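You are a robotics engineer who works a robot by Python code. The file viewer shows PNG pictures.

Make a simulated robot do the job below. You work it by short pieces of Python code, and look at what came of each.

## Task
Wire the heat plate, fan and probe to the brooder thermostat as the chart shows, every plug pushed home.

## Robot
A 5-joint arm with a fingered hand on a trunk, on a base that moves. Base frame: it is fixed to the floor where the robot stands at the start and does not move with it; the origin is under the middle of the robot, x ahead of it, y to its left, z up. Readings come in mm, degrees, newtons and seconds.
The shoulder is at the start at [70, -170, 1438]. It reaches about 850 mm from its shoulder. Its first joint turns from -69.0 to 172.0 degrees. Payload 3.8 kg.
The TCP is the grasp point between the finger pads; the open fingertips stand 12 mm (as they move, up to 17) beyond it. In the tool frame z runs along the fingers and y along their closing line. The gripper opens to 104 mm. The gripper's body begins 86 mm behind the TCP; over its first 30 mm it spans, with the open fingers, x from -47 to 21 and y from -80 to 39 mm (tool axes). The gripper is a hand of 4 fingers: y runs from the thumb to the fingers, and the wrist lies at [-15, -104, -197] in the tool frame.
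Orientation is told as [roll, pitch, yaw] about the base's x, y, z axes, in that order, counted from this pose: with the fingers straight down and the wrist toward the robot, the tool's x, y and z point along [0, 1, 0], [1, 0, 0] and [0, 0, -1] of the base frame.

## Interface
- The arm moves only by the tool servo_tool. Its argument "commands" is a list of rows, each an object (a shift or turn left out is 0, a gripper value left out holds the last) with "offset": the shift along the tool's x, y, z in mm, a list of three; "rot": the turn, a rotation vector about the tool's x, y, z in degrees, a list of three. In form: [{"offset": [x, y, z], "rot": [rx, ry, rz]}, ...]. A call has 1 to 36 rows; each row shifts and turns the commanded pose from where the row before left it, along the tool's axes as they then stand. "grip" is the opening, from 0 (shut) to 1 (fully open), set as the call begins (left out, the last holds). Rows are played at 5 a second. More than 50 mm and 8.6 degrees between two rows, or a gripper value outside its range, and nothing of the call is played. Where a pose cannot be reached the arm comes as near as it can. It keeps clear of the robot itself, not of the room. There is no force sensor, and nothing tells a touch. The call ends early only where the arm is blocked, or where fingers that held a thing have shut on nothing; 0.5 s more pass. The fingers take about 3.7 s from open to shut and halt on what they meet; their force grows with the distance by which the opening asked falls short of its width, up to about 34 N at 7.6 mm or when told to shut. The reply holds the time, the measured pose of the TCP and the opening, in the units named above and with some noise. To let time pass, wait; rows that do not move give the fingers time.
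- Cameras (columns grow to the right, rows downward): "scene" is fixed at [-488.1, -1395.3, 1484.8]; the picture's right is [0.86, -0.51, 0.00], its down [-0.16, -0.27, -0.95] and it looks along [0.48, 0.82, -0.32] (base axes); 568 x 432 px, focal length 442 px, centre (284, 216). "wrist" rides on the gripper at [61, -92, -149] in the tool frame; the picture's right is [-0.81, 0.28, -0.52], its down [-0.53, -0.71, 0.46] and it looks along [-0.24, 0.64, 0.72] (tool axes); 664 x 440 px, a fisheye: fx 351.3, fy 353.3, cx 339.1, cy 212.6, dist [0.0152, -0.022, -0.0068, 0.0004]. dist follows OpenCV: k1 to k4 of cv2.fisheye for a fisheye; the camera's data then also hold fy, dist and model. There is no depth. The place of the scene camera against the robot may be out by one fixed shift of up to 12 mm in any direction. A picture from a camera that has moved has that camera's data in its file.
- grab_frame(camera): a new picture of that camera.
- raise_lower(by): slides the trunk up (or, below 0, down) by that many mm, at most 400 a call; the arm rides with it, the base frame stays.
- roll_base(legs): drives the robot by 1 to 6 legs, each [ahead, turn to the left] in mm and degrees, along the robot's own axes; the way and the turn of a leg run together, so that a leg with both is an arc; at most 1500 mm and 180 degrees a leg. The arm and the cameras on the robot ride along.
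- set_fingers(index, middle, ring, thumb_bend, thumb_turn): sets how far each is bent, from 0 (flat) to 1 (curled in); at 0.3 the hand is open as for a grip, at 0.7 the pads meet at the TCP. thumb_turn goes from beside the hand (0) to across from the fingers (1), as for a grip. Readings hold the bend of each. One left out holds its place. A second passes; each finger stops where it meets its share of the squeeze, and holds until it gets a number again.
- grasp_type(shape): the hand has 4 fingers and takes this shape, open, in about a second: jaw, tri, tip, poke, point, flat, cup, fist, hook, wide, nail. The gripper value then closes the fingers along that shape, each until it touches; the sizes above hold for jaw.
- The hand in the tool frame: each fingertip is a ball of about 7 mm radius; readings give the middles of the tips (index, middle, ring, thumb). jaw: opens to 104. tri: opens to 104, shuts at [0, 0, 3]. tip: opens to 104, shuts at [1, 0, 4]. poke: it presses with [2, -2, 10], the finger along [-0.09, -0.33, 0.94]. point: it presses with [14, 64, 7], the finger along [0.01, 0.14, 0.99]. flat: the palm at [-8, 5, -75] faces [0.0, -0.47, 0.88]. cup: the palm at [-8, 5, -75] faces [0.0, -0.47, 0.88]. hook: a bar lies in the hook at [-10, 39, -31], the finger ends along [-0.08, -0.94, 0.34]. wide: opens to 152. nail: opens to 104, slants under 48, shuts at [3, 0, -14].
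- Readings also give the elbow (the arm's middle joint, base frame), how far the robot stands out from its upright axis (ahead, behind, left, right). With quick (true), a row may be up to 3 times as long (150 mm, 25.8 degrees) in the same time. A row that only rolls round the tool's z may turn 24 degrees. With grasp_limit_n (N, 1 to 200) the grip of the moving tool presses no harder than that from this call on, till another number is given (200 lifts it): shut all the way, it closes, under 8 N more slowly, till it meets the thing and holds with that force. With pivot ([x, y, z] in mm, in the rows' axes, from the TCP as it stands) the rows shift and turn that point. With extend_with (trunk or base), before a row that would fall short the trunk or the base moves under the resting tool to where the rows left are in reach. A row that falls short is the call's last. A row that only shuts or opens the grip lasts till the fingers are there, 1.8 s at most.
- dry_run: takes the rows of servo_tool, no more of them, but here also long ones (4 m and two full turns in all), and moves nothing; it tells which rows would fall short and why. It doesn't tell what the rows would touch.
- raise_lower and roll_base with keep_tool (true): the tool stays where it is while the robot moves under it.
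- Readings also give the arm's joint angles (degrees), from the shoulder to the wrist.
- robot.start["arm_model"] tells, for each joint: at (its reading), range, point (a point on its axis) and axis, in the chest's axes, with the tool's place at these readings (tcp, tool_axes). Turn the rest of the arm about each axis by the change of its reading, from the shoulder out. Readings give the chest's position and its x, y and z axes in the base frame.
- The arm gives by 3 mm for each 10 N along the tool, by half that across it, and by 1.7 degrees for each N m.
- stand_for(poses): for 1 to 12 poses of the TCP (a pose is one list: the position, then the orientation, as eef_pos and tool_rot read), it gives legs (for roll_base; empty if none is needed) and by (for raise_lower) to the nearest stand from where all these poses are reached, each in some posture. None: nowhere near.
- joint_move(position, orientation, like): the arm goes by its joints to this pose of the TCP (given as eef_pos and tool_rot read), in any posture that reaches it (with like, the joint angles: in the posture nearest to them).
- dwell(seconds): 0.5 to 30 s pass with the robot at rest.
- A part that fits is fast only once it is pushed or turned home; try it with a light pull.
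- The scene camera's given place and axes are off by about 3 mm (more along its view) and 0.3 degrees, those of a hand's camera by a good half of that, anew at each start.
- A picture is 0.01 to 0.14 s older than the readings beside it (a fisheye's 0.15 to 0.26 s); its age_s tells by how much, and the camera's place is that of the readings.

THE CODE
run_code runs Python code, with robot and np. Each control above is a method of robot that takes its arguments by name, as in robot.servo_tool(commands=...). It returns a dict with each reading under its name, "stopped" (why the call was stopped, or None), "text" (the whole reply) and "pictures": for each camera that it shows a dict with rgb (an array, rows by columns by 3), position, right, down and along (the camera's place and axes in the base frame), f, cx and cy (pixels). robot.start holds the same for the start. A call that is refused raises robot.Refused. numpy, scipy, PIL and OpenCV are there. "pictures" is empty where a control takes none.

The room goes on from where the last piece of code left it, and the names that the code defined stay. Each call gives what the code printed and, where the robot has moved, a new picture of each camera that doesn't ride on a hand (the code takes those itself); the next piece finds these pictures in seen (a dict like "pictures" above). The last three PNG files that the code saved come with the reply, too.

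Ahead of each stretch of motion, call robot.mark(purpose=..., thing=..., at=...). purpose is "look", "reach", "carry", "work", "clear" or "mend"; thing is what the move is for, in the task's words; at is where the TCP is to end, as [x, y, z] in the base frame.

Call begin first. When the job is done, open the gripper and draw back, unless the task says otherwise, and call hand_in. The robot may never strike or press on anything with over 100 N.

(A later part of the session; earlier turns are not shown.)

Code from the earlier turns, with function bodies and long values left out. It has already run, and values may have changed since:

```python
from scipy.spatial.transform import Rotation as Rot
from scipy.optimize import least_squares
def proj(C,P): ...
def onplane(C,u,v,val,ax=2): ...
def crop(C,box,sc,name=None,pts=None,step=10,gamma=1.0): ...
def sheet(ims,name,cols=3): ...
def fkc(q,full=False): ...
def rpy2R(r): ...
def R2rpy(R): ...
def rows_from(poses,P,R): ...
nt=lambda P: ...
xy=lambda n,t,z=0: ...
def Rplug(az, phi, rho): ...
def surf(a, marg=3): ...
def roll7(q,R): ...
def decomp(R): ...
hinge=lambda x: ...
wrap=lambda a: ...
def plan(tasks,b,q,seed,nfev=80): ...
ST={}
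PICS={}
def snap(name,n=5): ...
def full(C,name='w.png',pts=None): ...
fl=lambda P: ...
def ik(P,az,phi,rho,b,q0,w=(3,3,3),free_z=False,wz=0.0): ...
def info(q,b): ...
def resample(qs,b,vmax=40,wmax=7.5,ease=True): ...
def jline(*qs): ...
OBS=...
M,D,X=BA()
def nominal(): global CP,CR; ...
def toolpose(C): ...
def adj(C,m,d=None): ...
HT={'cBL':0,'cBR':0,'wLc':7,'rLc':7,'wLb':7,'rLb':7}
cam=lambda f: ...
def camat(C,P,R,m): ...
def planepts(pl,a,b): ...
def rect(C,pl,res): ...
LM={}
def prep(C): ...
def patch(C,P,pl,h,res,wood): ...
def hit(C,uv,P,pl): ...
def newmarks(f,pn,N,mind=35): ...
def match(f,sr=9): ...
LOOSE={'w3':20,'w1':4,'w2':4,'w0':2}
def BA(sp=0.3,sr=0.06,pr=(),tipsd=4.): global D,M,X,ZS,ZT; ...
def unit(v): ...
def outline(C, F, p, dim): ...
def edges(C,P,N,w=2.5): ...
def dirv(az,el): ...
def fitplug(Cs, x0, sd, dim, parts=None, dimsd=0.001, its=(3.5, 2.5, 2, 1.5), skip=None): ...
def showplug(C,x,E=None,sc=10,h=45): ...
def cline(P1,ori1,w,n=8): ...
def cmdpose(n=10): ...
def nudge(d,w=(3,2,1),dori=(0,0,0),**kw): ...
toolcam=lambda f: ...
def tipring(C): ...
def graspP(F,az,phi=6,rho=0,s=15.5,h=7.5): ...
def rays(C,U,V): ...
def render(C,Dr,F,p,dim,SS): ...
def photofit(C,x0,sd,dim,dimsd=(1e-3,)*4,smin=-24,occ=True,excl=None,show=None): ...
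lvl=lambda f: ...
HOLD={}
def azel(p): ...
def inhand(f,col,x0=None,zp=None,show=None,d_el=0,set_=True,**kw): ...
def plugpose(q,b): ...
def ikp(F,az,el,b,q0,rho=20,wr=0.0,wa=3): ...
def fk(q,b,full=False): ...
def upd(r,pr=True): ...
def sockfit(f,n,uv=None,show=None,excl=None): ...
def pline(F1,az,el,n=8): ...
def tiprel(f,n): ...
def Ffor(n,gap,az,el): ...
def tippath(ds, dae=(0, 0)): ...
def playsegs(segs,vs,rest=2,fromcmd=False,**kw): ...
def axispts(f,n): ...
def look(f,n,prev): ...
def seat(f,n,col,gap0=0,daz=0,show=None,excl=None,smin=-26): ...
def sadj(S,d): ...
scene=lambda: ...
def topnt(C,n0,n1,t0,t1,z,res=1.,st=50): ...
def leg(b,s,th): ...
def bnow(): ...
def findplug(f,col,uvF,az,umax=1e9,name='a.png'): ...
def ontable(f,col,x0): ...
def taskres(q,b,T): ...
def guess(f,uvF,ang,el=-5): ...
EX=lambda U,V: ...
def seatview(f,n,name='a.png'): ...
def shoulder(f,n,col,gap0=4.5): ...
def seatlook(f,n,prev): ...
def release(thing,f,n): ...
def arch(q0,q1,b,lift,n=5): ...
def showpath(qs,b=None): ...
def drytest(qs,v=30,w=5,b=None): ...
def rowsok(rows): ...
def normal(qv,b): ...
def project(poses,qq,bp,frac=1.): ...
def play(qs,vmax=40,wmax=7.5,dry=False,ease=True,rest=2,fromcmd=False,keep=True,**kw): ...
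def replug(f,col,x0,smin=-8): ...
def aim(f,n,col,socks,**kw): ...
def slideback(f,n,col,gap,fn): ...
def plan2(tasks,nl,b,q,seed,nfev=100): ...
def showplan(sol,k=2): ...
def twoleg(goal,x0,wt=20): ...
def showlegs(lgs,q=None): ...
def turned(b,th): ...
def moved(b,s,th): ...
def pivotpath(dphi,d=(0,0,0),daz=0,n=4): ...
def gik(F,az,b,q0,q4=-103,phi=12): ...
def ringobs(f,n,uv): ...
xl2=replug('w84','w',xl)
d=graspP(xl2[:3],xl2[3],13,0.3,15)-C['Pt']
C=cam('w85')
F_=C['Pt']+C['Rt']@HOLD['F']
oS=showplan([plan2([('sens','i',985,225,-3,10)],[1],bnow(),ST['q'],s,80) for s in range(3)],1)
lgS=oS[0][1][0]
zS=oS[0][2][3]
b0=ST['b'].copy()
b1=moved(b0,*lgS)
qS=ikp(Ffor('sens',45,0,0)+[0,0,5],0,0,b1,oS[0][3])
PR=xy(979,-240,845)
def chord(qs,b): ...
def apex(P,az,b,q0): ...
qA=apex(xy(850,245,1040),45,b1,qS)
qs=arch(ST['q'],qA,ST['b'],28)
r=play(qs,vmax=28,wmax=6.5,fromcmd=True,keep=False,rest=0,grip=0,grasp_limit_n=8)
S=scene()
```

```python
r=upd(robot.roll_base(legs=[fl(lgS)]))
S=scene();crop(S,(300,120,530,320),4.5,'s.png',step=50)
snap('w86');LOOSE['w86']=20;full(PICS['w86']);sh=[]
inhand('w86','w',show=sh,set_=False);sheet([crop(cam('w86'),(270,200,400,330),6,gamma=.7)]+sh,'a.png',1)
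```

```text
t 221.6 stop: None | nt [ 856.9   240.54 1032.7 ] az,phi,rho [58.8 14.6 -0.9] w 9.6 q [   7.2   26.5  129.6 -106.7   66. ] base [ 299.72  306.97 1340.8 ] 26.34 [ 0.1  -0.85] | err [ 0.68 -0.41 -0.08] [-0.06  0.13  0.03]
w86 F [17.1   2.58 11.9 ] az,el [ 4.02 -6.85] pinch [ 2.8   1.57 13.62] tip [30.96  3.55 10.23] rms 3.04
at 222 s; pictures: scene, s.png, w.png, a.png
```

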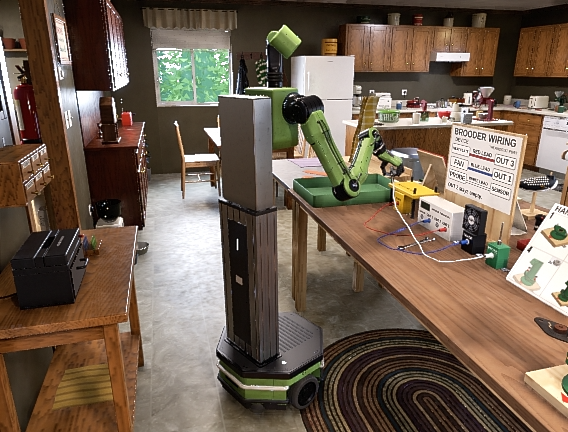

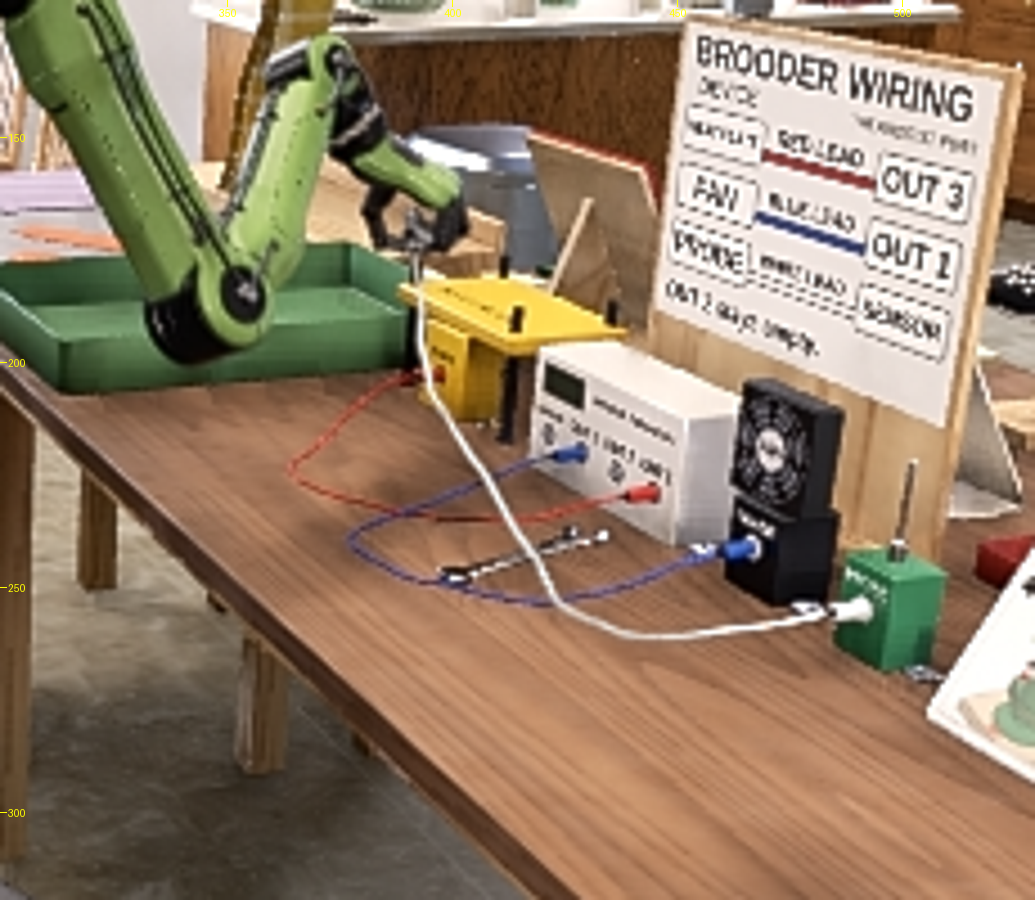

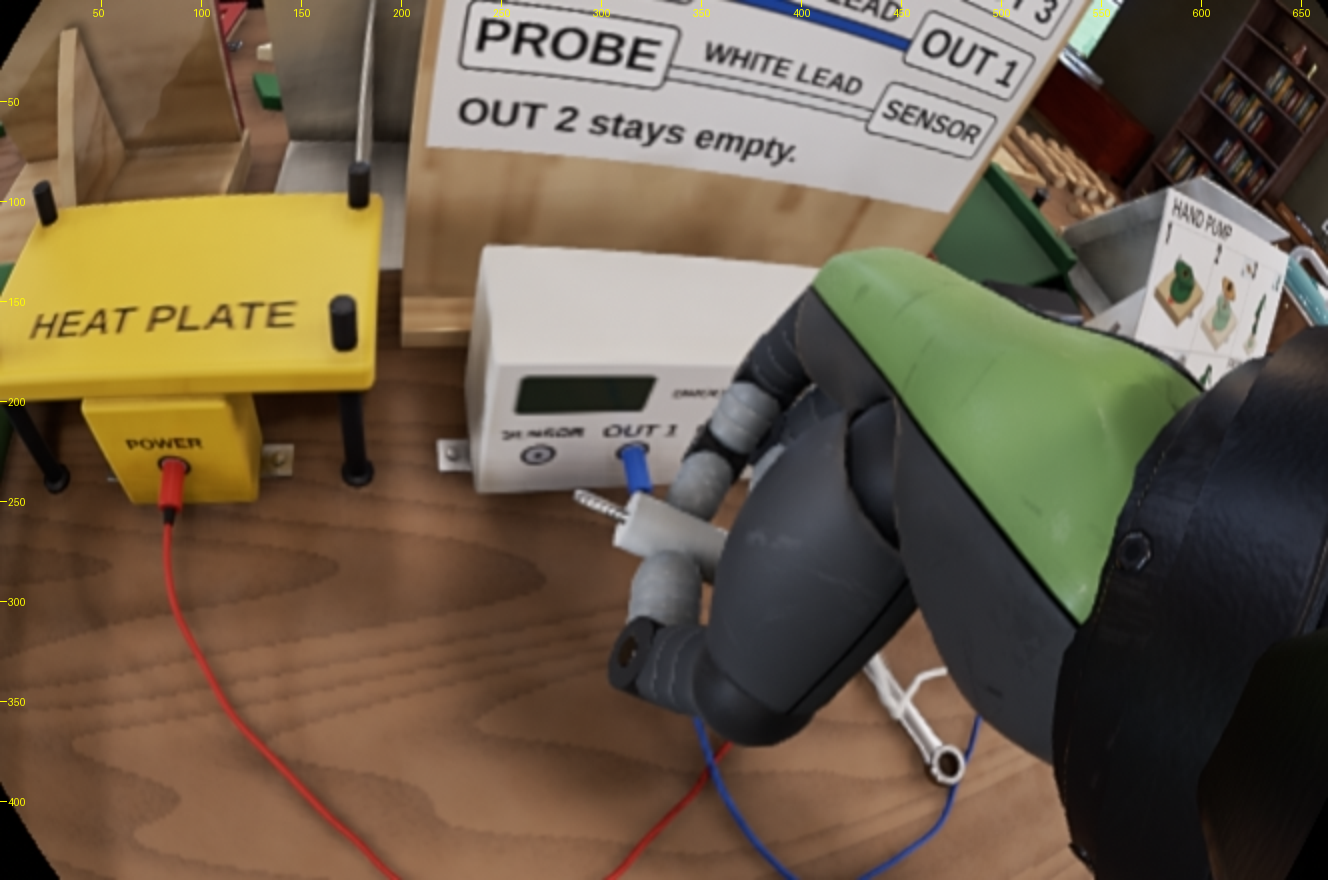

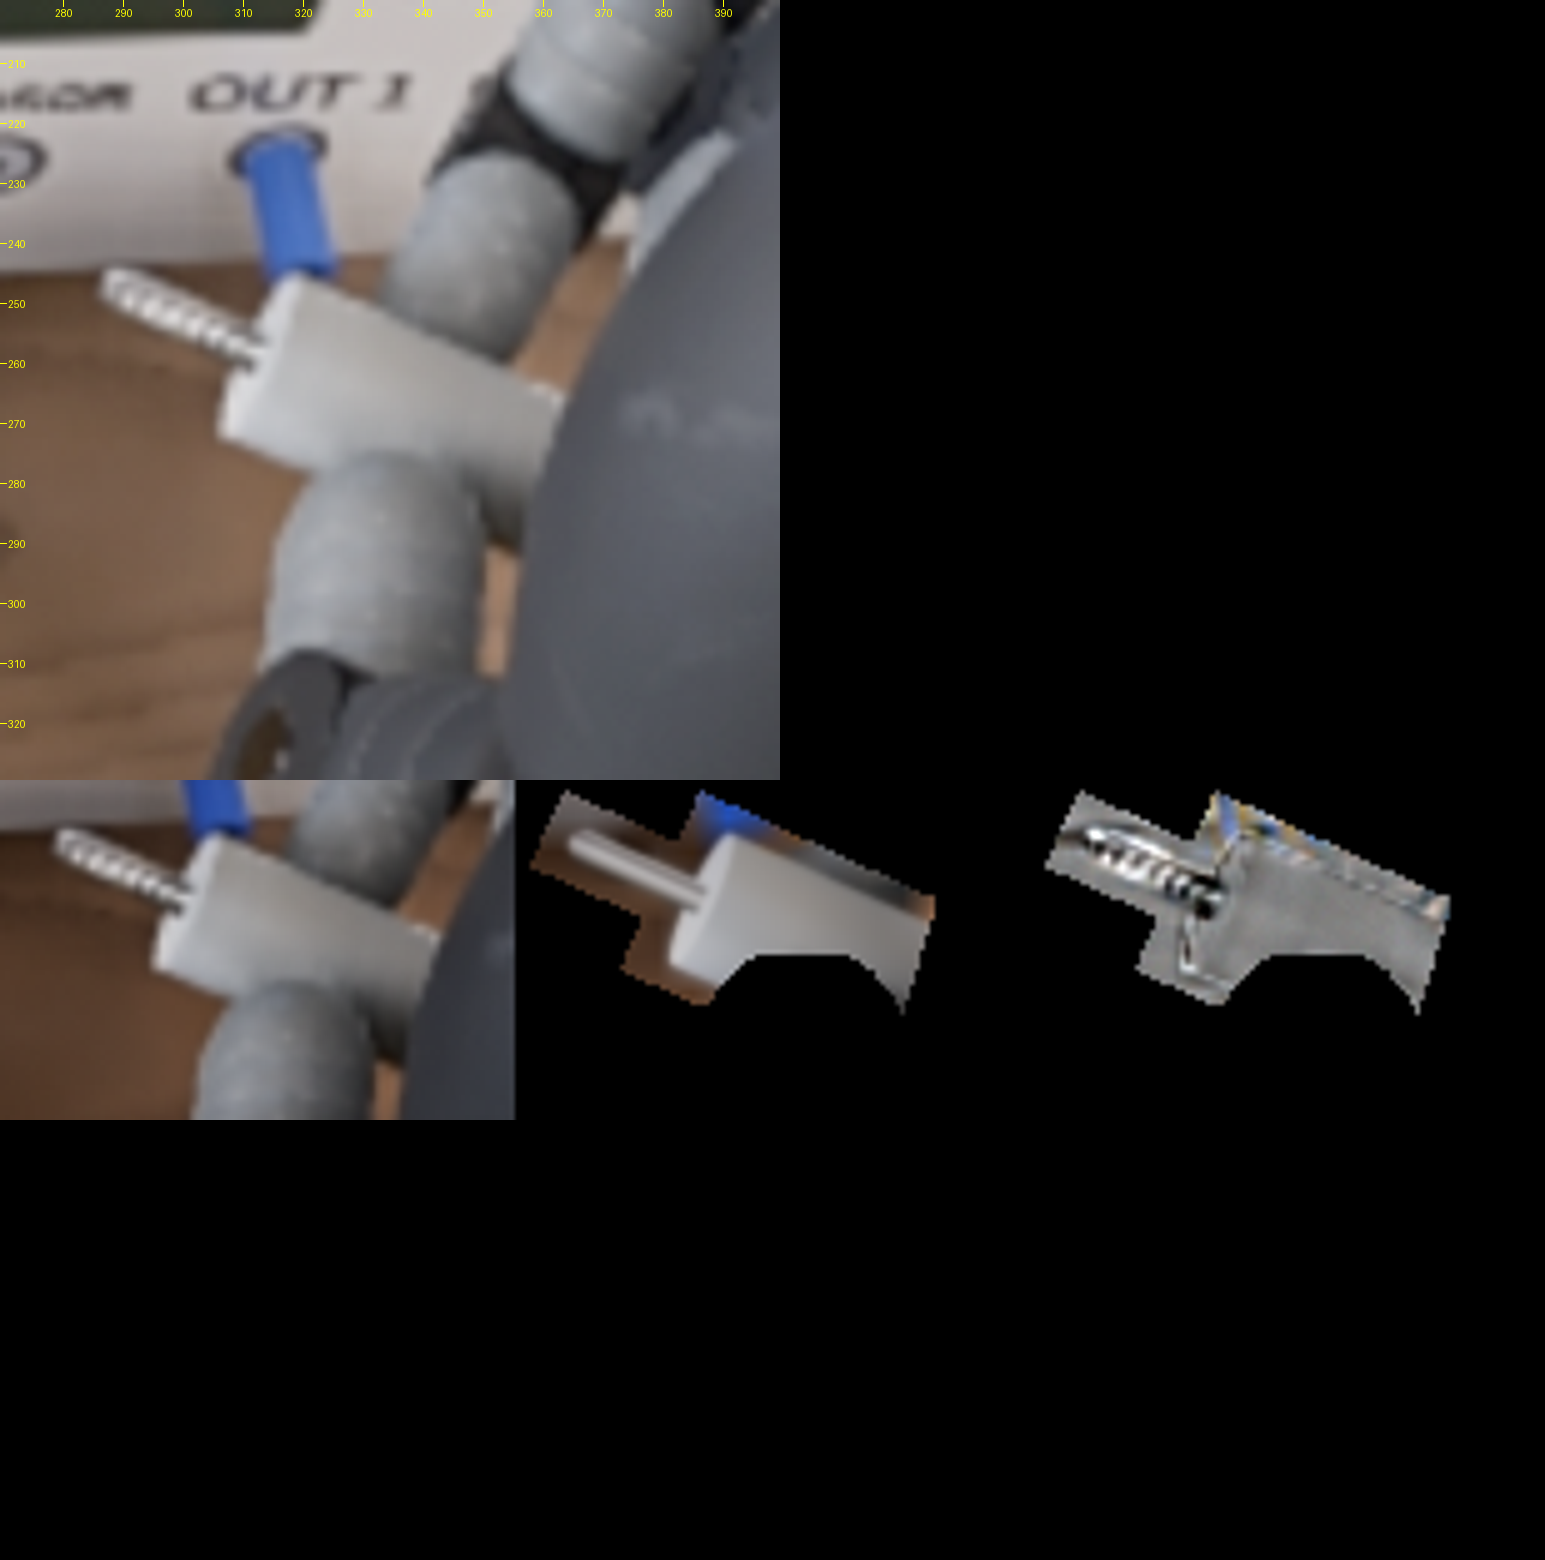

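```python
inhand('w86','w')
qH=ikp(Ffor('sens',-9,0,0),0,0,ST['b'],qS);print(info(qH,ST['b']));PH,RH=fk(qH,ST['b'])
bl=np.array([X['o1']+xy(-n_,7*np.cos(a)+1,7*np.sin(a)) for n_ in (20,) for a in np.linspace(0,6.28,16)]);blt=(bl-PH)@RH;print(blt.mean(0))
u=proj(S,ST['P']);crop(S,(u[0]-22,u[1]-32,u[0]+24,u[1]+12),20,'a.png',pts=proj(S,np.vstack([ST['P']+blt@ST['R'].T,ST['P']+np.array(ST['r']['fingertips'])@ST['R'].T])),gamma=.6)
C=toolcam('w86');pts=np.array([X['o1']+xy(-n_,7*np.cos(a)+1,7*np.sin(a)) for n_ in (0,28) for a in np.linspace(0,6.28,16)])
crop(C,(290,110,430,290),5,'b.png',pts=proj(C,(pts-PH)@RH),gamma=.6)
for uv in [(345,249),(358,222),(378,186),(400,160)]: print(uv,[hit(C,uv,np.array([x_,0,0.]),(np.array([x_,0,0.]),np.array([0,1.,0]),np.array([0,0,1.]))).round() for x_ in (3,6,9)])
```

```text
w86 F [17.1   2.58 11.9 ] az,el [ 4.02 -6.85] pinch [ 2.8   1.57 13.62] tip [30.96  3.55 10.23] rms 3.04
q [ 38.44  18.19  43.12 -84.27 111.5 ] nt [993.18 229.33 831.83] ori [-4.37  5.1  23.81] elbow [ 689.  192. 1111.]
[  8.98  51.88 -36.74]
(345, 249) [array([  3.,  12., -12.]), array([  6.,   7., -20.]), array([  9.,   1., -27.])]
(358, 222) [array([  3.,  28., -17.]), array([  6.,  22., -24.]), array([  9.,  15., -31.])]
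(378, 186) [array([  3.,  48., -28.]), array([  6.,  41., -35.]), array([  9.,  34., -41.])]
(400, 160) [array([  3.,  56., -46.]), array([  6.,  48., -51.]), array([  9.,  41., -57.])]
at 222 s; pictures: a.png, b.png
```

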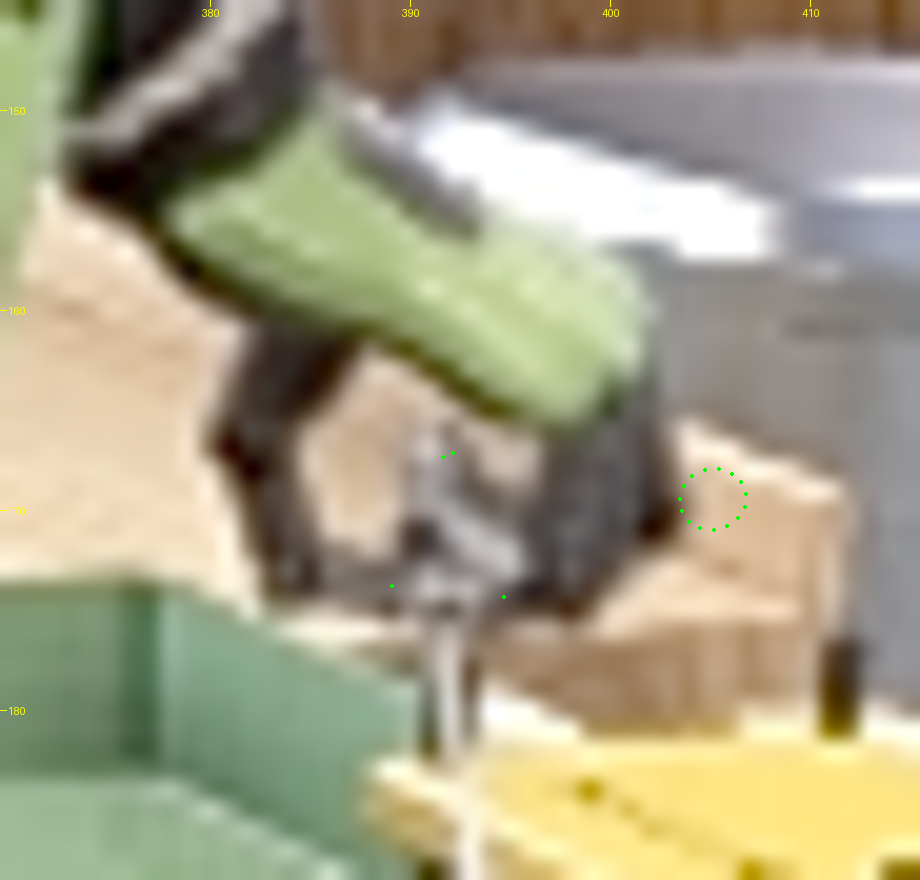

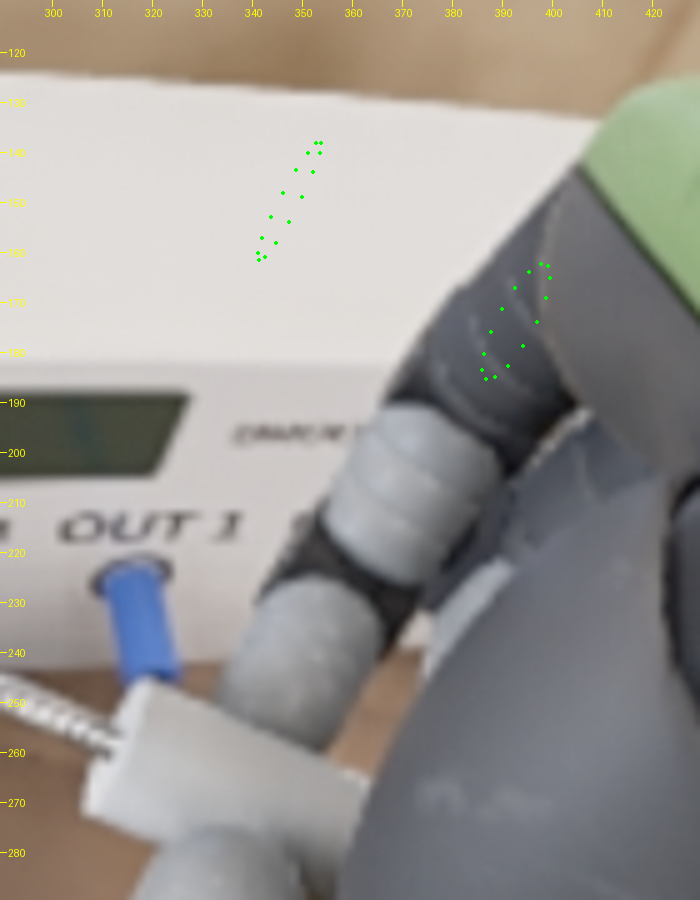

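```python
for s,th in ((0,8),(0,12),(0,16),(30,10),(30,14),(60,8),(60,12),(90,6),(90,10)):
    bb=moved(ST['b'],s,th);q=ikp(Ffor('sens',-9,0,0),0,0,bb,qS);q2=ikp(Ffor('sens',45,0,0),0,0,bb,qS);F,p,_=plugpose(ST['q'],bb)
    print(s,th,info(q,bb),q2.round(),'| hand after',nt(fk(ST['q'],bb)[0]).round(),'chord',round(np.linalg.norm(F-p*37-PR)))
```

```text
0 8 q [ 31.64  24.8   50.25 -89.52 116.4 ] nt [993.18 227.62 831.4 ] ori [-4.17  5.68 16.57] elbow [ 693.  194. 1097.] [ 20.  24.  70. -99. 121.] | hand after [ 863.  316. 1033.] chord 584
0 12 q [ 28.41  27.98  52.44 -91.72 118.97] nt [993.18 226.66 831.25] ori [-4.09  5.97 12.6 ] elbow [ 697.  196. 1094.] [  17.   27.   71. -101.  123.] | hand after [ 861.  354. 1033.] chord 619
0 16 q [ 25.24  31.03  53.83 -93.73 121.57] nt [993.18 225.64 831.18] ori [-4.04  6.28  8.39] elbow [ 702.  199. 1093.] [  14.   30.   71. -103.  126.] | hand after [ 858.  392. 1033.] chord 654
30 10 q [ 23.28  27.28  61.47 -95.64 119.45] nt [993.18 226.5  831.24] ori [-4.08  6.02 11.91] elbow [ 698.  189. 1078.] [  13.   27.   78. -103.  124.] | hand after [ 888.  351. 1033.] chord 611
30 14 q [ 20.26  30.39  62.44 -97.47 122.19] nt [993.18 225.45 831.17] ori [-4.03  6.33  7.6 ] elbow [ 704.  191. 1079.] [  10.   30.   78. -105.  127.] | hand after [ 885.  390. 1033.] chord 647
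60 8 q [ 18.72  26.61  69.3  -98.69 119.74] nt [993.18 226.42 831.23] ori [-4.08  6.05 11.61] elbow [ 700.  182. 1065.] [   9.   26.   84. -105.  124.] | hand after [ 914.  347. 1033.] chord 604
60 12 q [  15.79   29.79   70.01 -100.39  122.66] nt [993.18 225.35 831.17] ori [-4.03  6.36  7.2 ] elbow [ 707.  184. 1068.] [   6.   29.   84. -107.  127.] | hand after [ 912.  386. 1033.] chord 641
90 6 q [  14.5    25.95   76.32 -101.09  119.9 ] nt [993.18 226.42 831.23] ori [-4.08  6.05 11.59] elbow [ 702.  177. 1055.] [   5.   25.   90. -106.  124.] | hand after [ 941.  341. 1033.] chord 597
90 10 q [  11.62   29.19   76.85 -102.7   123.01] nt [993.18 225.33 831.17] ori [-4.03  6.37  7.1 ] elbow [ 709.  178. 1058.] [   3.   28.   90. -108.  127.] | hand after [ 939.  382. 1033.] chord 634
at 222 s; pictures: none, as the robot has not moved
```

```python
bb=moved(ST['b'],25,11)
def resk(x):
    P2,R2=fk(x,bb);return np.r_[(P2-ST['P'])*3,Rot.from_matrix(R2@ST['R'].T).as_rotvec(degrees=True)]
s_=least_squares(resk,ST['q']);print(info(s_.x,bb),s_.fun)
qE=ikp(Ffor('sens',70,0,0)+[0,0,45],0,3,bb,qS);print('end',info(qE,bb));print('same arm, present base',info(qE,ST['b']))
```

```text
q [ -12.45   47.82  140.12 -109.     94.08] nt [ 856.85  240.69 1032.62] ori [55.18 12.88 -9.55] elbow [ 622.   15. 1112.] [-0.02  0.47 -0.23 -7.6  -4.47 -3.77]
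end q [   8.06   28.98   92.16 -112.77  127.09] nt [914.93 225.09 875.37] ori [-3.62  9.34  8.01] elbow [ 642.  140. 1053.]
same arm, present base q [   8.06   28.98   92.16 -112.77  127.09] nt [862.69 104.04 875.37] ori [-14.62   9.34   8.01] elbow [ 579.   72. 1053.]
at 222 s; pictures: none, as the robot has not moved
```

```python
qS=ikp(Ffor('sens',45,0,0)+[0,0,5],0,0,bb,qS);print(info(qS,bb))
def resm(x): return np.r_[(fk(x,bb)[0]-xy(905,278,985))*1.,(x-(ST['q']*.7+qS*.3))*.3,hinge(-109-x[3])*5,hinge(x[2]-131)*5]
qM=least_squares(resm,ST['q']).x
chord(jline(ST['q'],qM),ST['b']);chord(jline(qM,qS),bb)
```

```text
q [  13.32   27.44   77.44 -104.37  124.05] nt [939.18 225.52 836.18] ori [-4.05  6.23  9.05] elbow [ 659.  163. 1056.]
   q [   7.2   26.5  129.6 -106.7   66. ] nt [ 856.9   240.54 1032.7 ] ori [58.77 14.73 -0.95] elbow [ 570.   83. 1045.] chord 519
   q [   6.59   27.68  128.17 -107.06   68.46] nt [ 858.44  228.93 1024.22] ori [55.93 13.79 -0.24] elbow [ 569.   75. 1047.] chord 507
   q [   5.87   29.06  126.51 -107.47   71.32] nt [ 859.99  214.85 1014.8 ] ori [52.55 12.68  0.38] elbow [ 569.   67. 1050.] chord 491
   q [   5.26   30.24  125.08 -107.83   73.78] nt [ 861.09  202.35 1007.15] ori [49.6  11.72  0.73] elbow [ 568.   60. 1053.] chord 478
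   q [   4.54   31.61  123.41 -108.25   76.65] nt [862.12 187.28 998.76] ori [46.11 10.62  0.92] elbow [ 568.   52. 1056.] chord 463
   q [   3.93   32.79  121.99 -108.61   79.11] nt [862.78 173.96 992.05] ori [43.1   9.71  0.89] elbow [ 568.   45. 1059.] chord 449
   q [   3.21   34.17  120.32 -109.02   81.97] nt [863.3  157.99 984.81] ori [39.55  8.7   0.65] elbow [ 567.   37. 1063.] chord 434
   q [   3.21   34.17  120.32 -109.02   81.97] nt [905.24 278.16 984.81] ori [50.55  8.7   0.65] elbow [ 637.  103. 1063.] chord 531
   q [   4.77   33.13  113.72 -108.31   88.45] nt [918.2  271.64 962.48] ori [42.18  9.32  3.28] elbow [ 641.  112. 1061.] chord 519
   q [   6.58   31.93  106.03 -107.47   96.  ] nt [930.09 262.99 935.83] ori [32.36  9.39  5.88] elbow [ 644.  123. 1059.] chord 505
   q [   8.13   30.89   99.43 -106.76  102.47] nt [937.28 254.86 912.65] ori [23.91  9.    7.59] elbow [ 648.  132. 1058.] chord 495
   q [   9.95   29.68   91.73 -105.92  110.02] nt [941.91 244.83 885.53] ori [14.04  8.16  8.89] elbow [ 652.  142. 1057.] chord 484
   q [  11.5    28.65   85.13 -105.2   116.49] nt [942.51 235.95 862.47] ori [5.62 7.27 9.34] elbow [ 655.  152. 1057.] chord 476
   q [  13.32   27.44   77.44 -104.37  124.05] nt [939.18 225.52 836.18] ori [-4.05  6.23  9.05] elbow [ 659.  163. 1056.] chord 469
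at 222 s; pictures: none, as the robot has not moved
```

```python
r=play(jline(ST['q'],qM),vmax=28,wmax=6.5,rest=0)
assert r
r=upd(robot.roll_base(legs=[[25,11]]))
assert r['gripper_width']>7
qS=ikp(Ffor('sens',45,0,0)+[0,0,7],0,0,ST['b'],qS);print(info(qS,ST['b']))
r=play(jline(ST['q'],qS),vmax=25,wmax=6.5,fromcmd=True,keep=False)
S=scene();crop(S,(300,120,530,320),4.5,'s.png',step=50)
snap('w87');LOOSE['w87']=2;print(match('w87'));BA();full(cam('w87'),pts=proj(cam('w87'),X['sens']))
```

```text
t 224.9 stop: None | nt [863.42 160.63 983.9 ] az,phi,rho [39.6  8.5  0.6] w 9.6 q [   3.1   34.3  120.3 -109.    82. ] base [ 301.65  310.92 1340.9 ] 26.36 [-0.02 -0.77] | err [-0.69  0.5  -0.99] [0.14 0.04 0.06]
  rows 5 miss nt [ 0.12  2.64 -0.91] []
t 226.7 stop: None | nt [903.79 281.36 984.4 ] az,phi,rho [50.7  8.7  0.6] w 9.6 q [   2.9   34.3  120.5 -108.9   82.1] base [ 322.59  320.79 1339.9 ] 37.44 [ 0.  -0.8] | err [ 0.87 -0.38  0.63] [ 0.17  0.01 -0.  ]
q [  13.2    27.83   77.58 -104.67  123.96] nt [939.18 225.38 838.18] ori [-4.04  6.27  8.49] elbow [ 659.  164. 1058.]
t 229.4 stop: None | nt [937.26 217.01 842.6 ] az,phi,rho [-4.   6.8  7.6] w 9.6 q [  12.    28.6   79.4 -105.5  124.4] base [ 322.77  321.26 1339.9 ] 37.45 [-0.01 -0.79] | err [ 0.99 -1.8   0.98] [-0.05  0.02  0.05]
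  rows 12 miss nt [-1.93 -8.38  4.42] []
1
chi2 565 dof 1385 mount [-1.24 -0.26 -0.5  -0.02  0.11 -0.11] ZT,ZS [800.08 845.06] sd [0.2  0.18 0.72 0.03 0.02 0.02 0.72 0.74] tips [ 0.02 -0.67] last D [-0.14 -0.02  0.13 -0.03  0.01 -0.03]
at 229 s; pictures: scene, s.png, w.png
```

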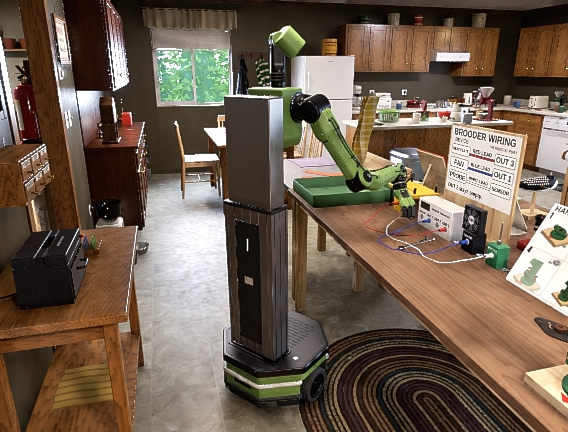

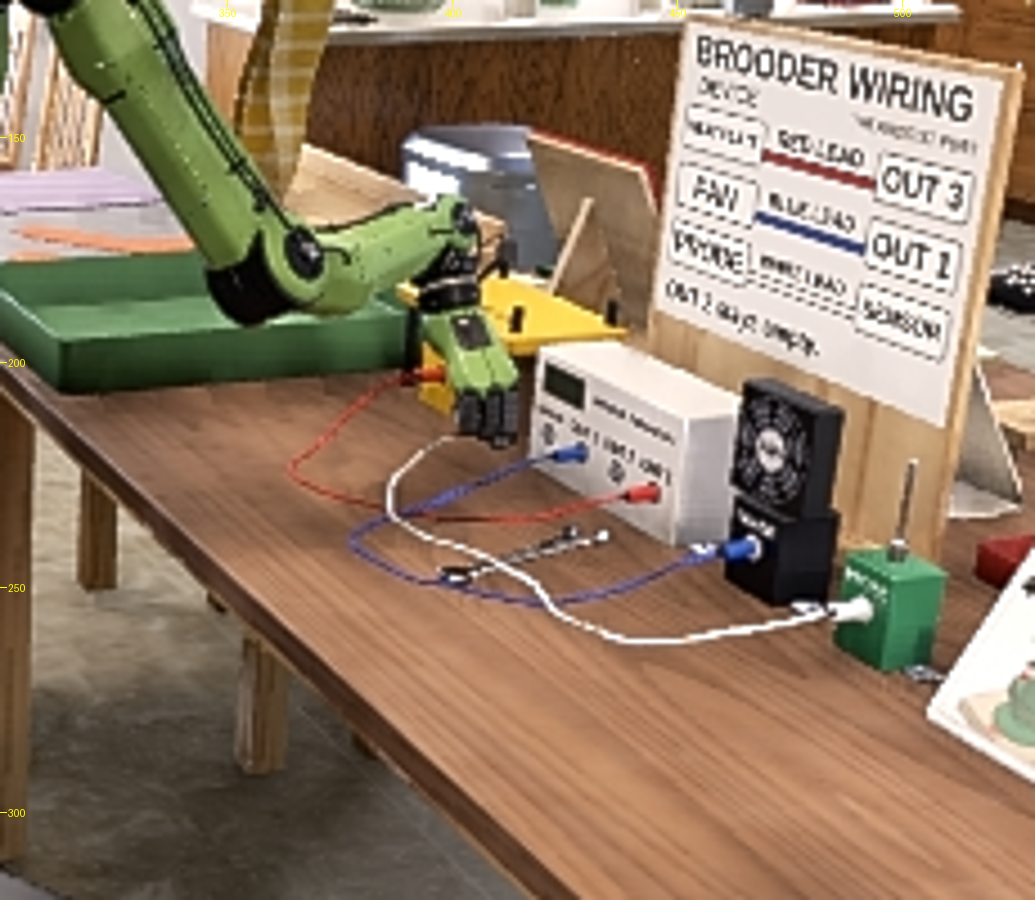

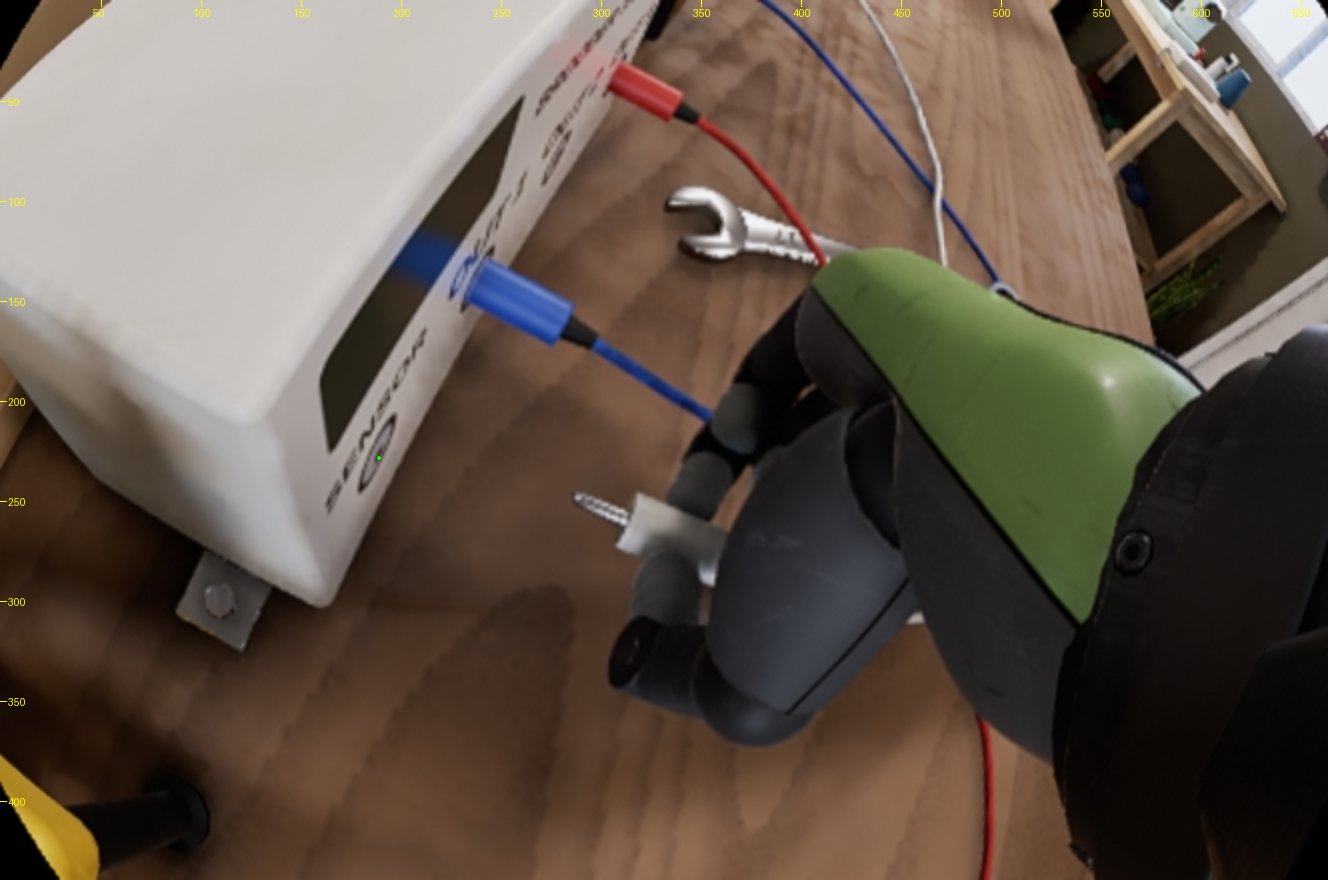

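```python
sh=[];print(sockfit('w87','sens',None,sh));BA(pr=['sens']);newmarks('w87','tab',14,22);sheet(sh,'b.png');sh=[]
uv=(109,299);P=onplane(cam('w87'),*uv,803);LM['feet2']={'P':P,'pl':'feet','ref':'w87','uv':uv};OBS['w87']['feet2']=uv;HT['feet2']=3;print(nt(P),len(OBS['w87']))
inhand('w87','w',show=sh);e,ae=tiprel('w87','sens');print(ST['r']['fingertips'])
for de in (-4,4): inhand('w87','w',d_el=de,set_=False)
sheet([crop(cam('w87'),(270,200,400,330),6,gamma=.7)]+sh,'a.png',1)
print('plate leg',nt(onplane(cam('w87'),88,408,803)))
```

```text
('w87', 'sens', array([0.63, 3.99]), np.float64(9.5))
chi2 569 dof 1387 mount [-1.29 -0.29 -0.64 -0.01  0.11 -0.11] ZT,ZS [800.24 845.23] sd [0.2  0.18 0.7  0.03 0.02 0.02 0.71 0.72] tips [-0.16 -0.64] last D [-0.61  0.64 -0.02 -0.09  0.04  0.09]
  sens [1013.89  224.97  845.24] [[0.0, 0.0], [0.0, 0.1], [0.0, 0.0], [-0.0, -0.0], [-0.1, 0.1], [0.0, 0.0], [0.0, 0.0]]
[1045.15  271.36  803.  ] 9
w87 F [16.93  2.56 11.32] az,el [ 3.44 -9.21] pinch [ 2.8   1.71 13.62] tip [30.72  3.39  9.08] rms 3.83
tip rel socket (n,t,z) [-47.6   -7.69  10.01] az,el [-0.25 -1.95]
[[3.0, 9.6, -13.6], [-8.1, -2.6, -53.6], [-25.5, -4.0, -61.1], [2.5, -14.6, -15.3]]
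w87 F [16.92  2.54 11.3 ] az,el [ 3.56 -9.31] pinch [ 2.8   1.66 13.62] tip [30.7   3.4   9.03] rms 3.84
w87 F [16.92  2.55 11.32] az,el [ 3.49 -9.2 ] pinch [ 2.8   1.69 13.62] tip [30.72  3.39  9.09] rms 3.73
plate leg [1032.71  335.13  803.  ]
at 229 s; pictures: b.png, a.png
```

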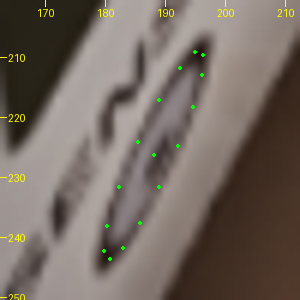

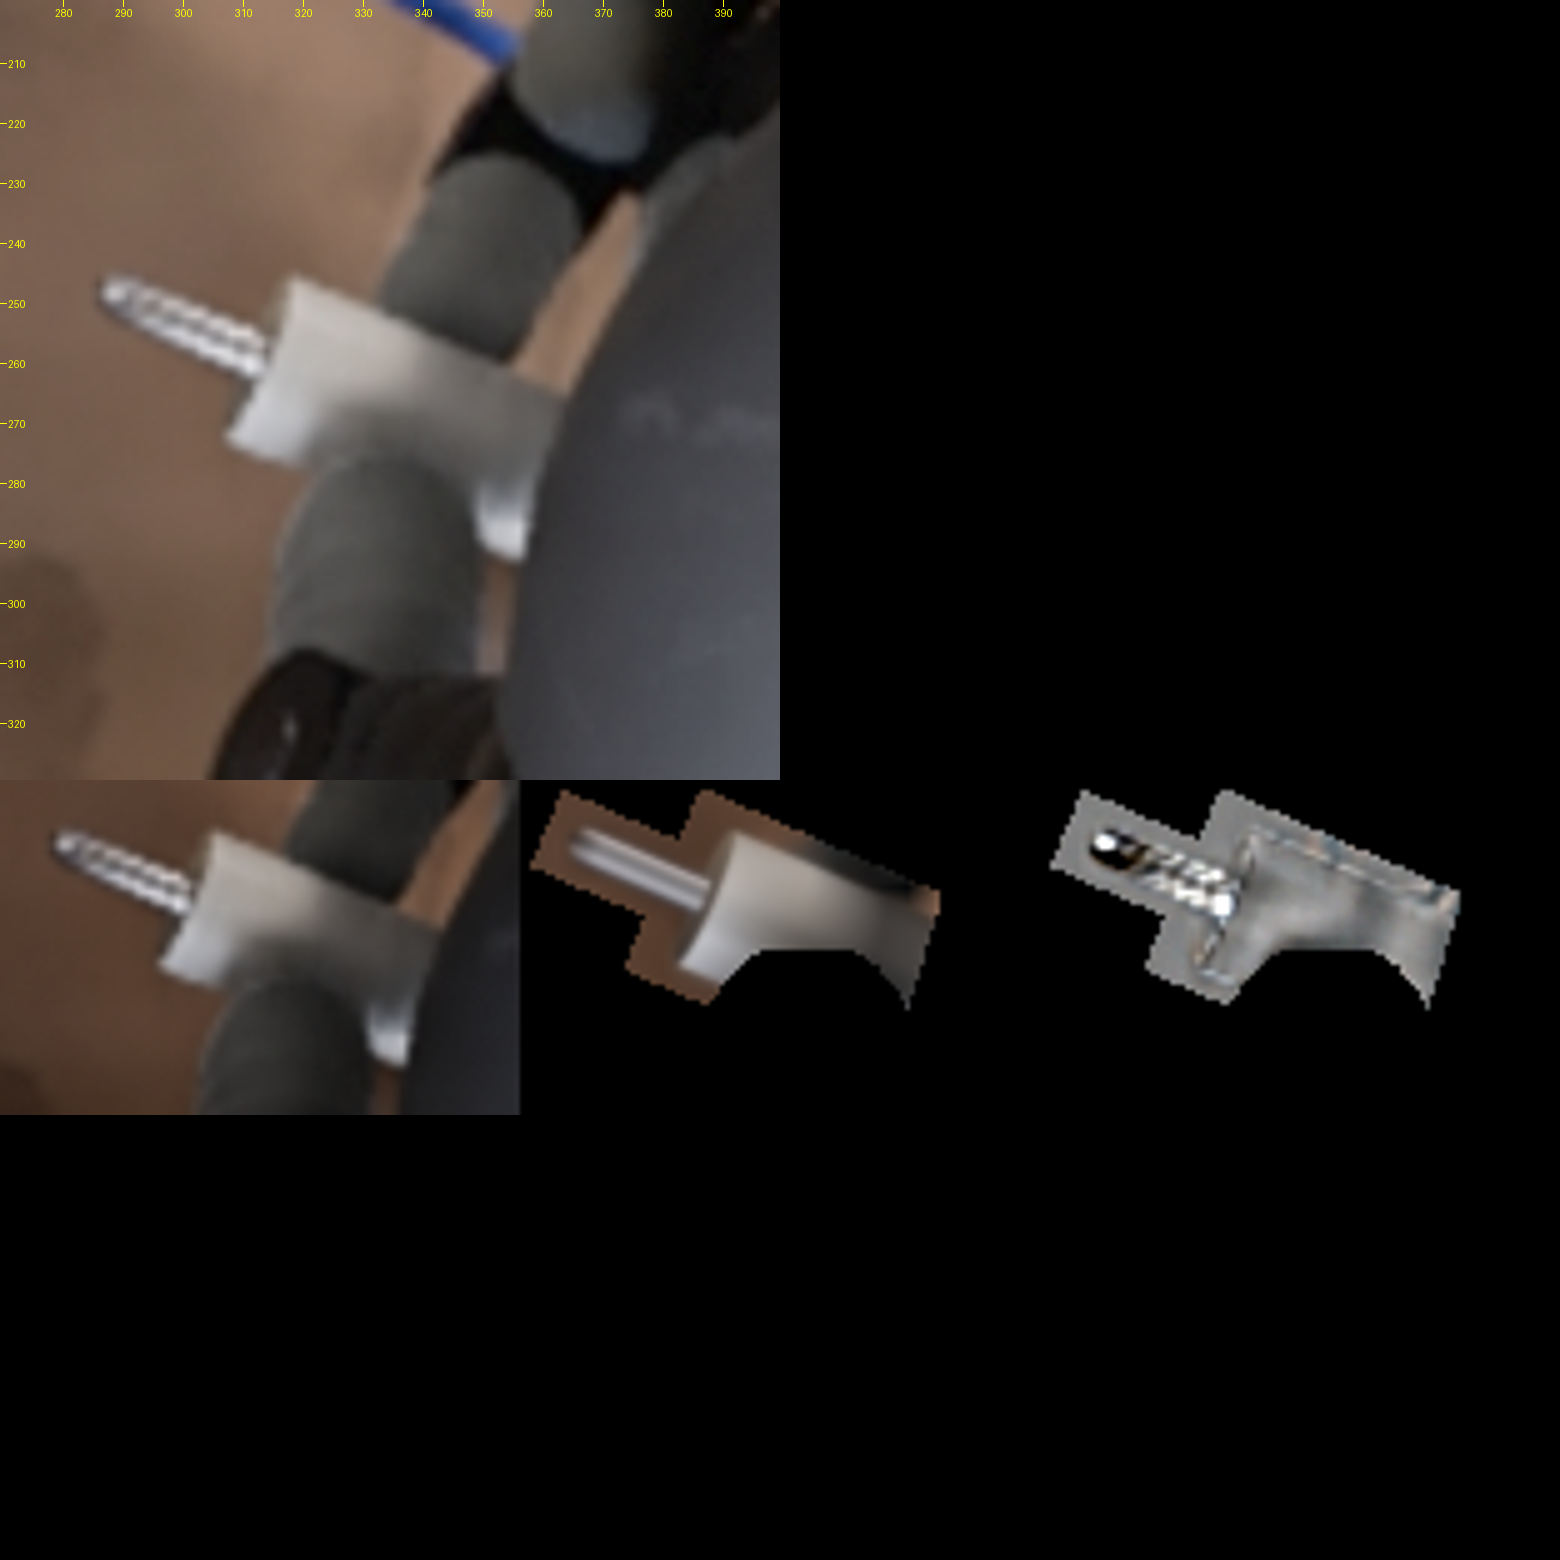

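```python
r=playsegs(tippath([(-12-e[0],-e[1],-e[2]+0.3)],(0.3-ae[0],-ae[1])),[12])
e,ae=aim('w88','sens','w',[]);full(cam('w88'))
```

```text
t 230.9 stop: None | nt [970.   226.17 832.3 ] az,phi,rho [-3.2  8.6 10.2] w 9.6 q [ 17.   28.3  70.4 -98.1 123. ] base [ 322.84  321.38 1339.9 ] 37.45 [-0.01 -0.78] | err [-0.42  0.2  -0.31] [-0.05 -0.04  0.  ]
  rows 7 miss nt [-3.31  1.1   0.37] tips [3.0, 9.6, -13.6] [2.5, -14.6, -15.3]
7
chi2 576 dof 1401 mount [-1.26 -0.28 -0.59 -0.01  0.11 -0.11] ZT,ZS [800.2 845.2] sd [0.19 0.17 0.69 0.03 0.02 0.02 0.7  0.71] tips [-0.09 -0.63] last D [ 0.12 -0.08  0.    0.06 -0.04 -0.06]
  sens [1013.83  224.98  845.24] [[0.0, 0.0], [0.0, 0.1], [0.0, 0.0], [0.0, 0.0], [-0.1, 0.1], [0.0, 0.0], [-0.0, 0.0]]
w88 F [17.17  2.79 11.42] az,el [ 4.77 -8.65] pinch [ 2.8   1.59 13.62] tip [30.96  3.94  9.32] rms 4.36
lag [ 4.94  7.81 -5.28]
tip rel socket (n,t,z) [-14.14   0.26   1.63] az,el [1.41 0.72]
at 231 s; pictures: scene, a.png, w.png
```

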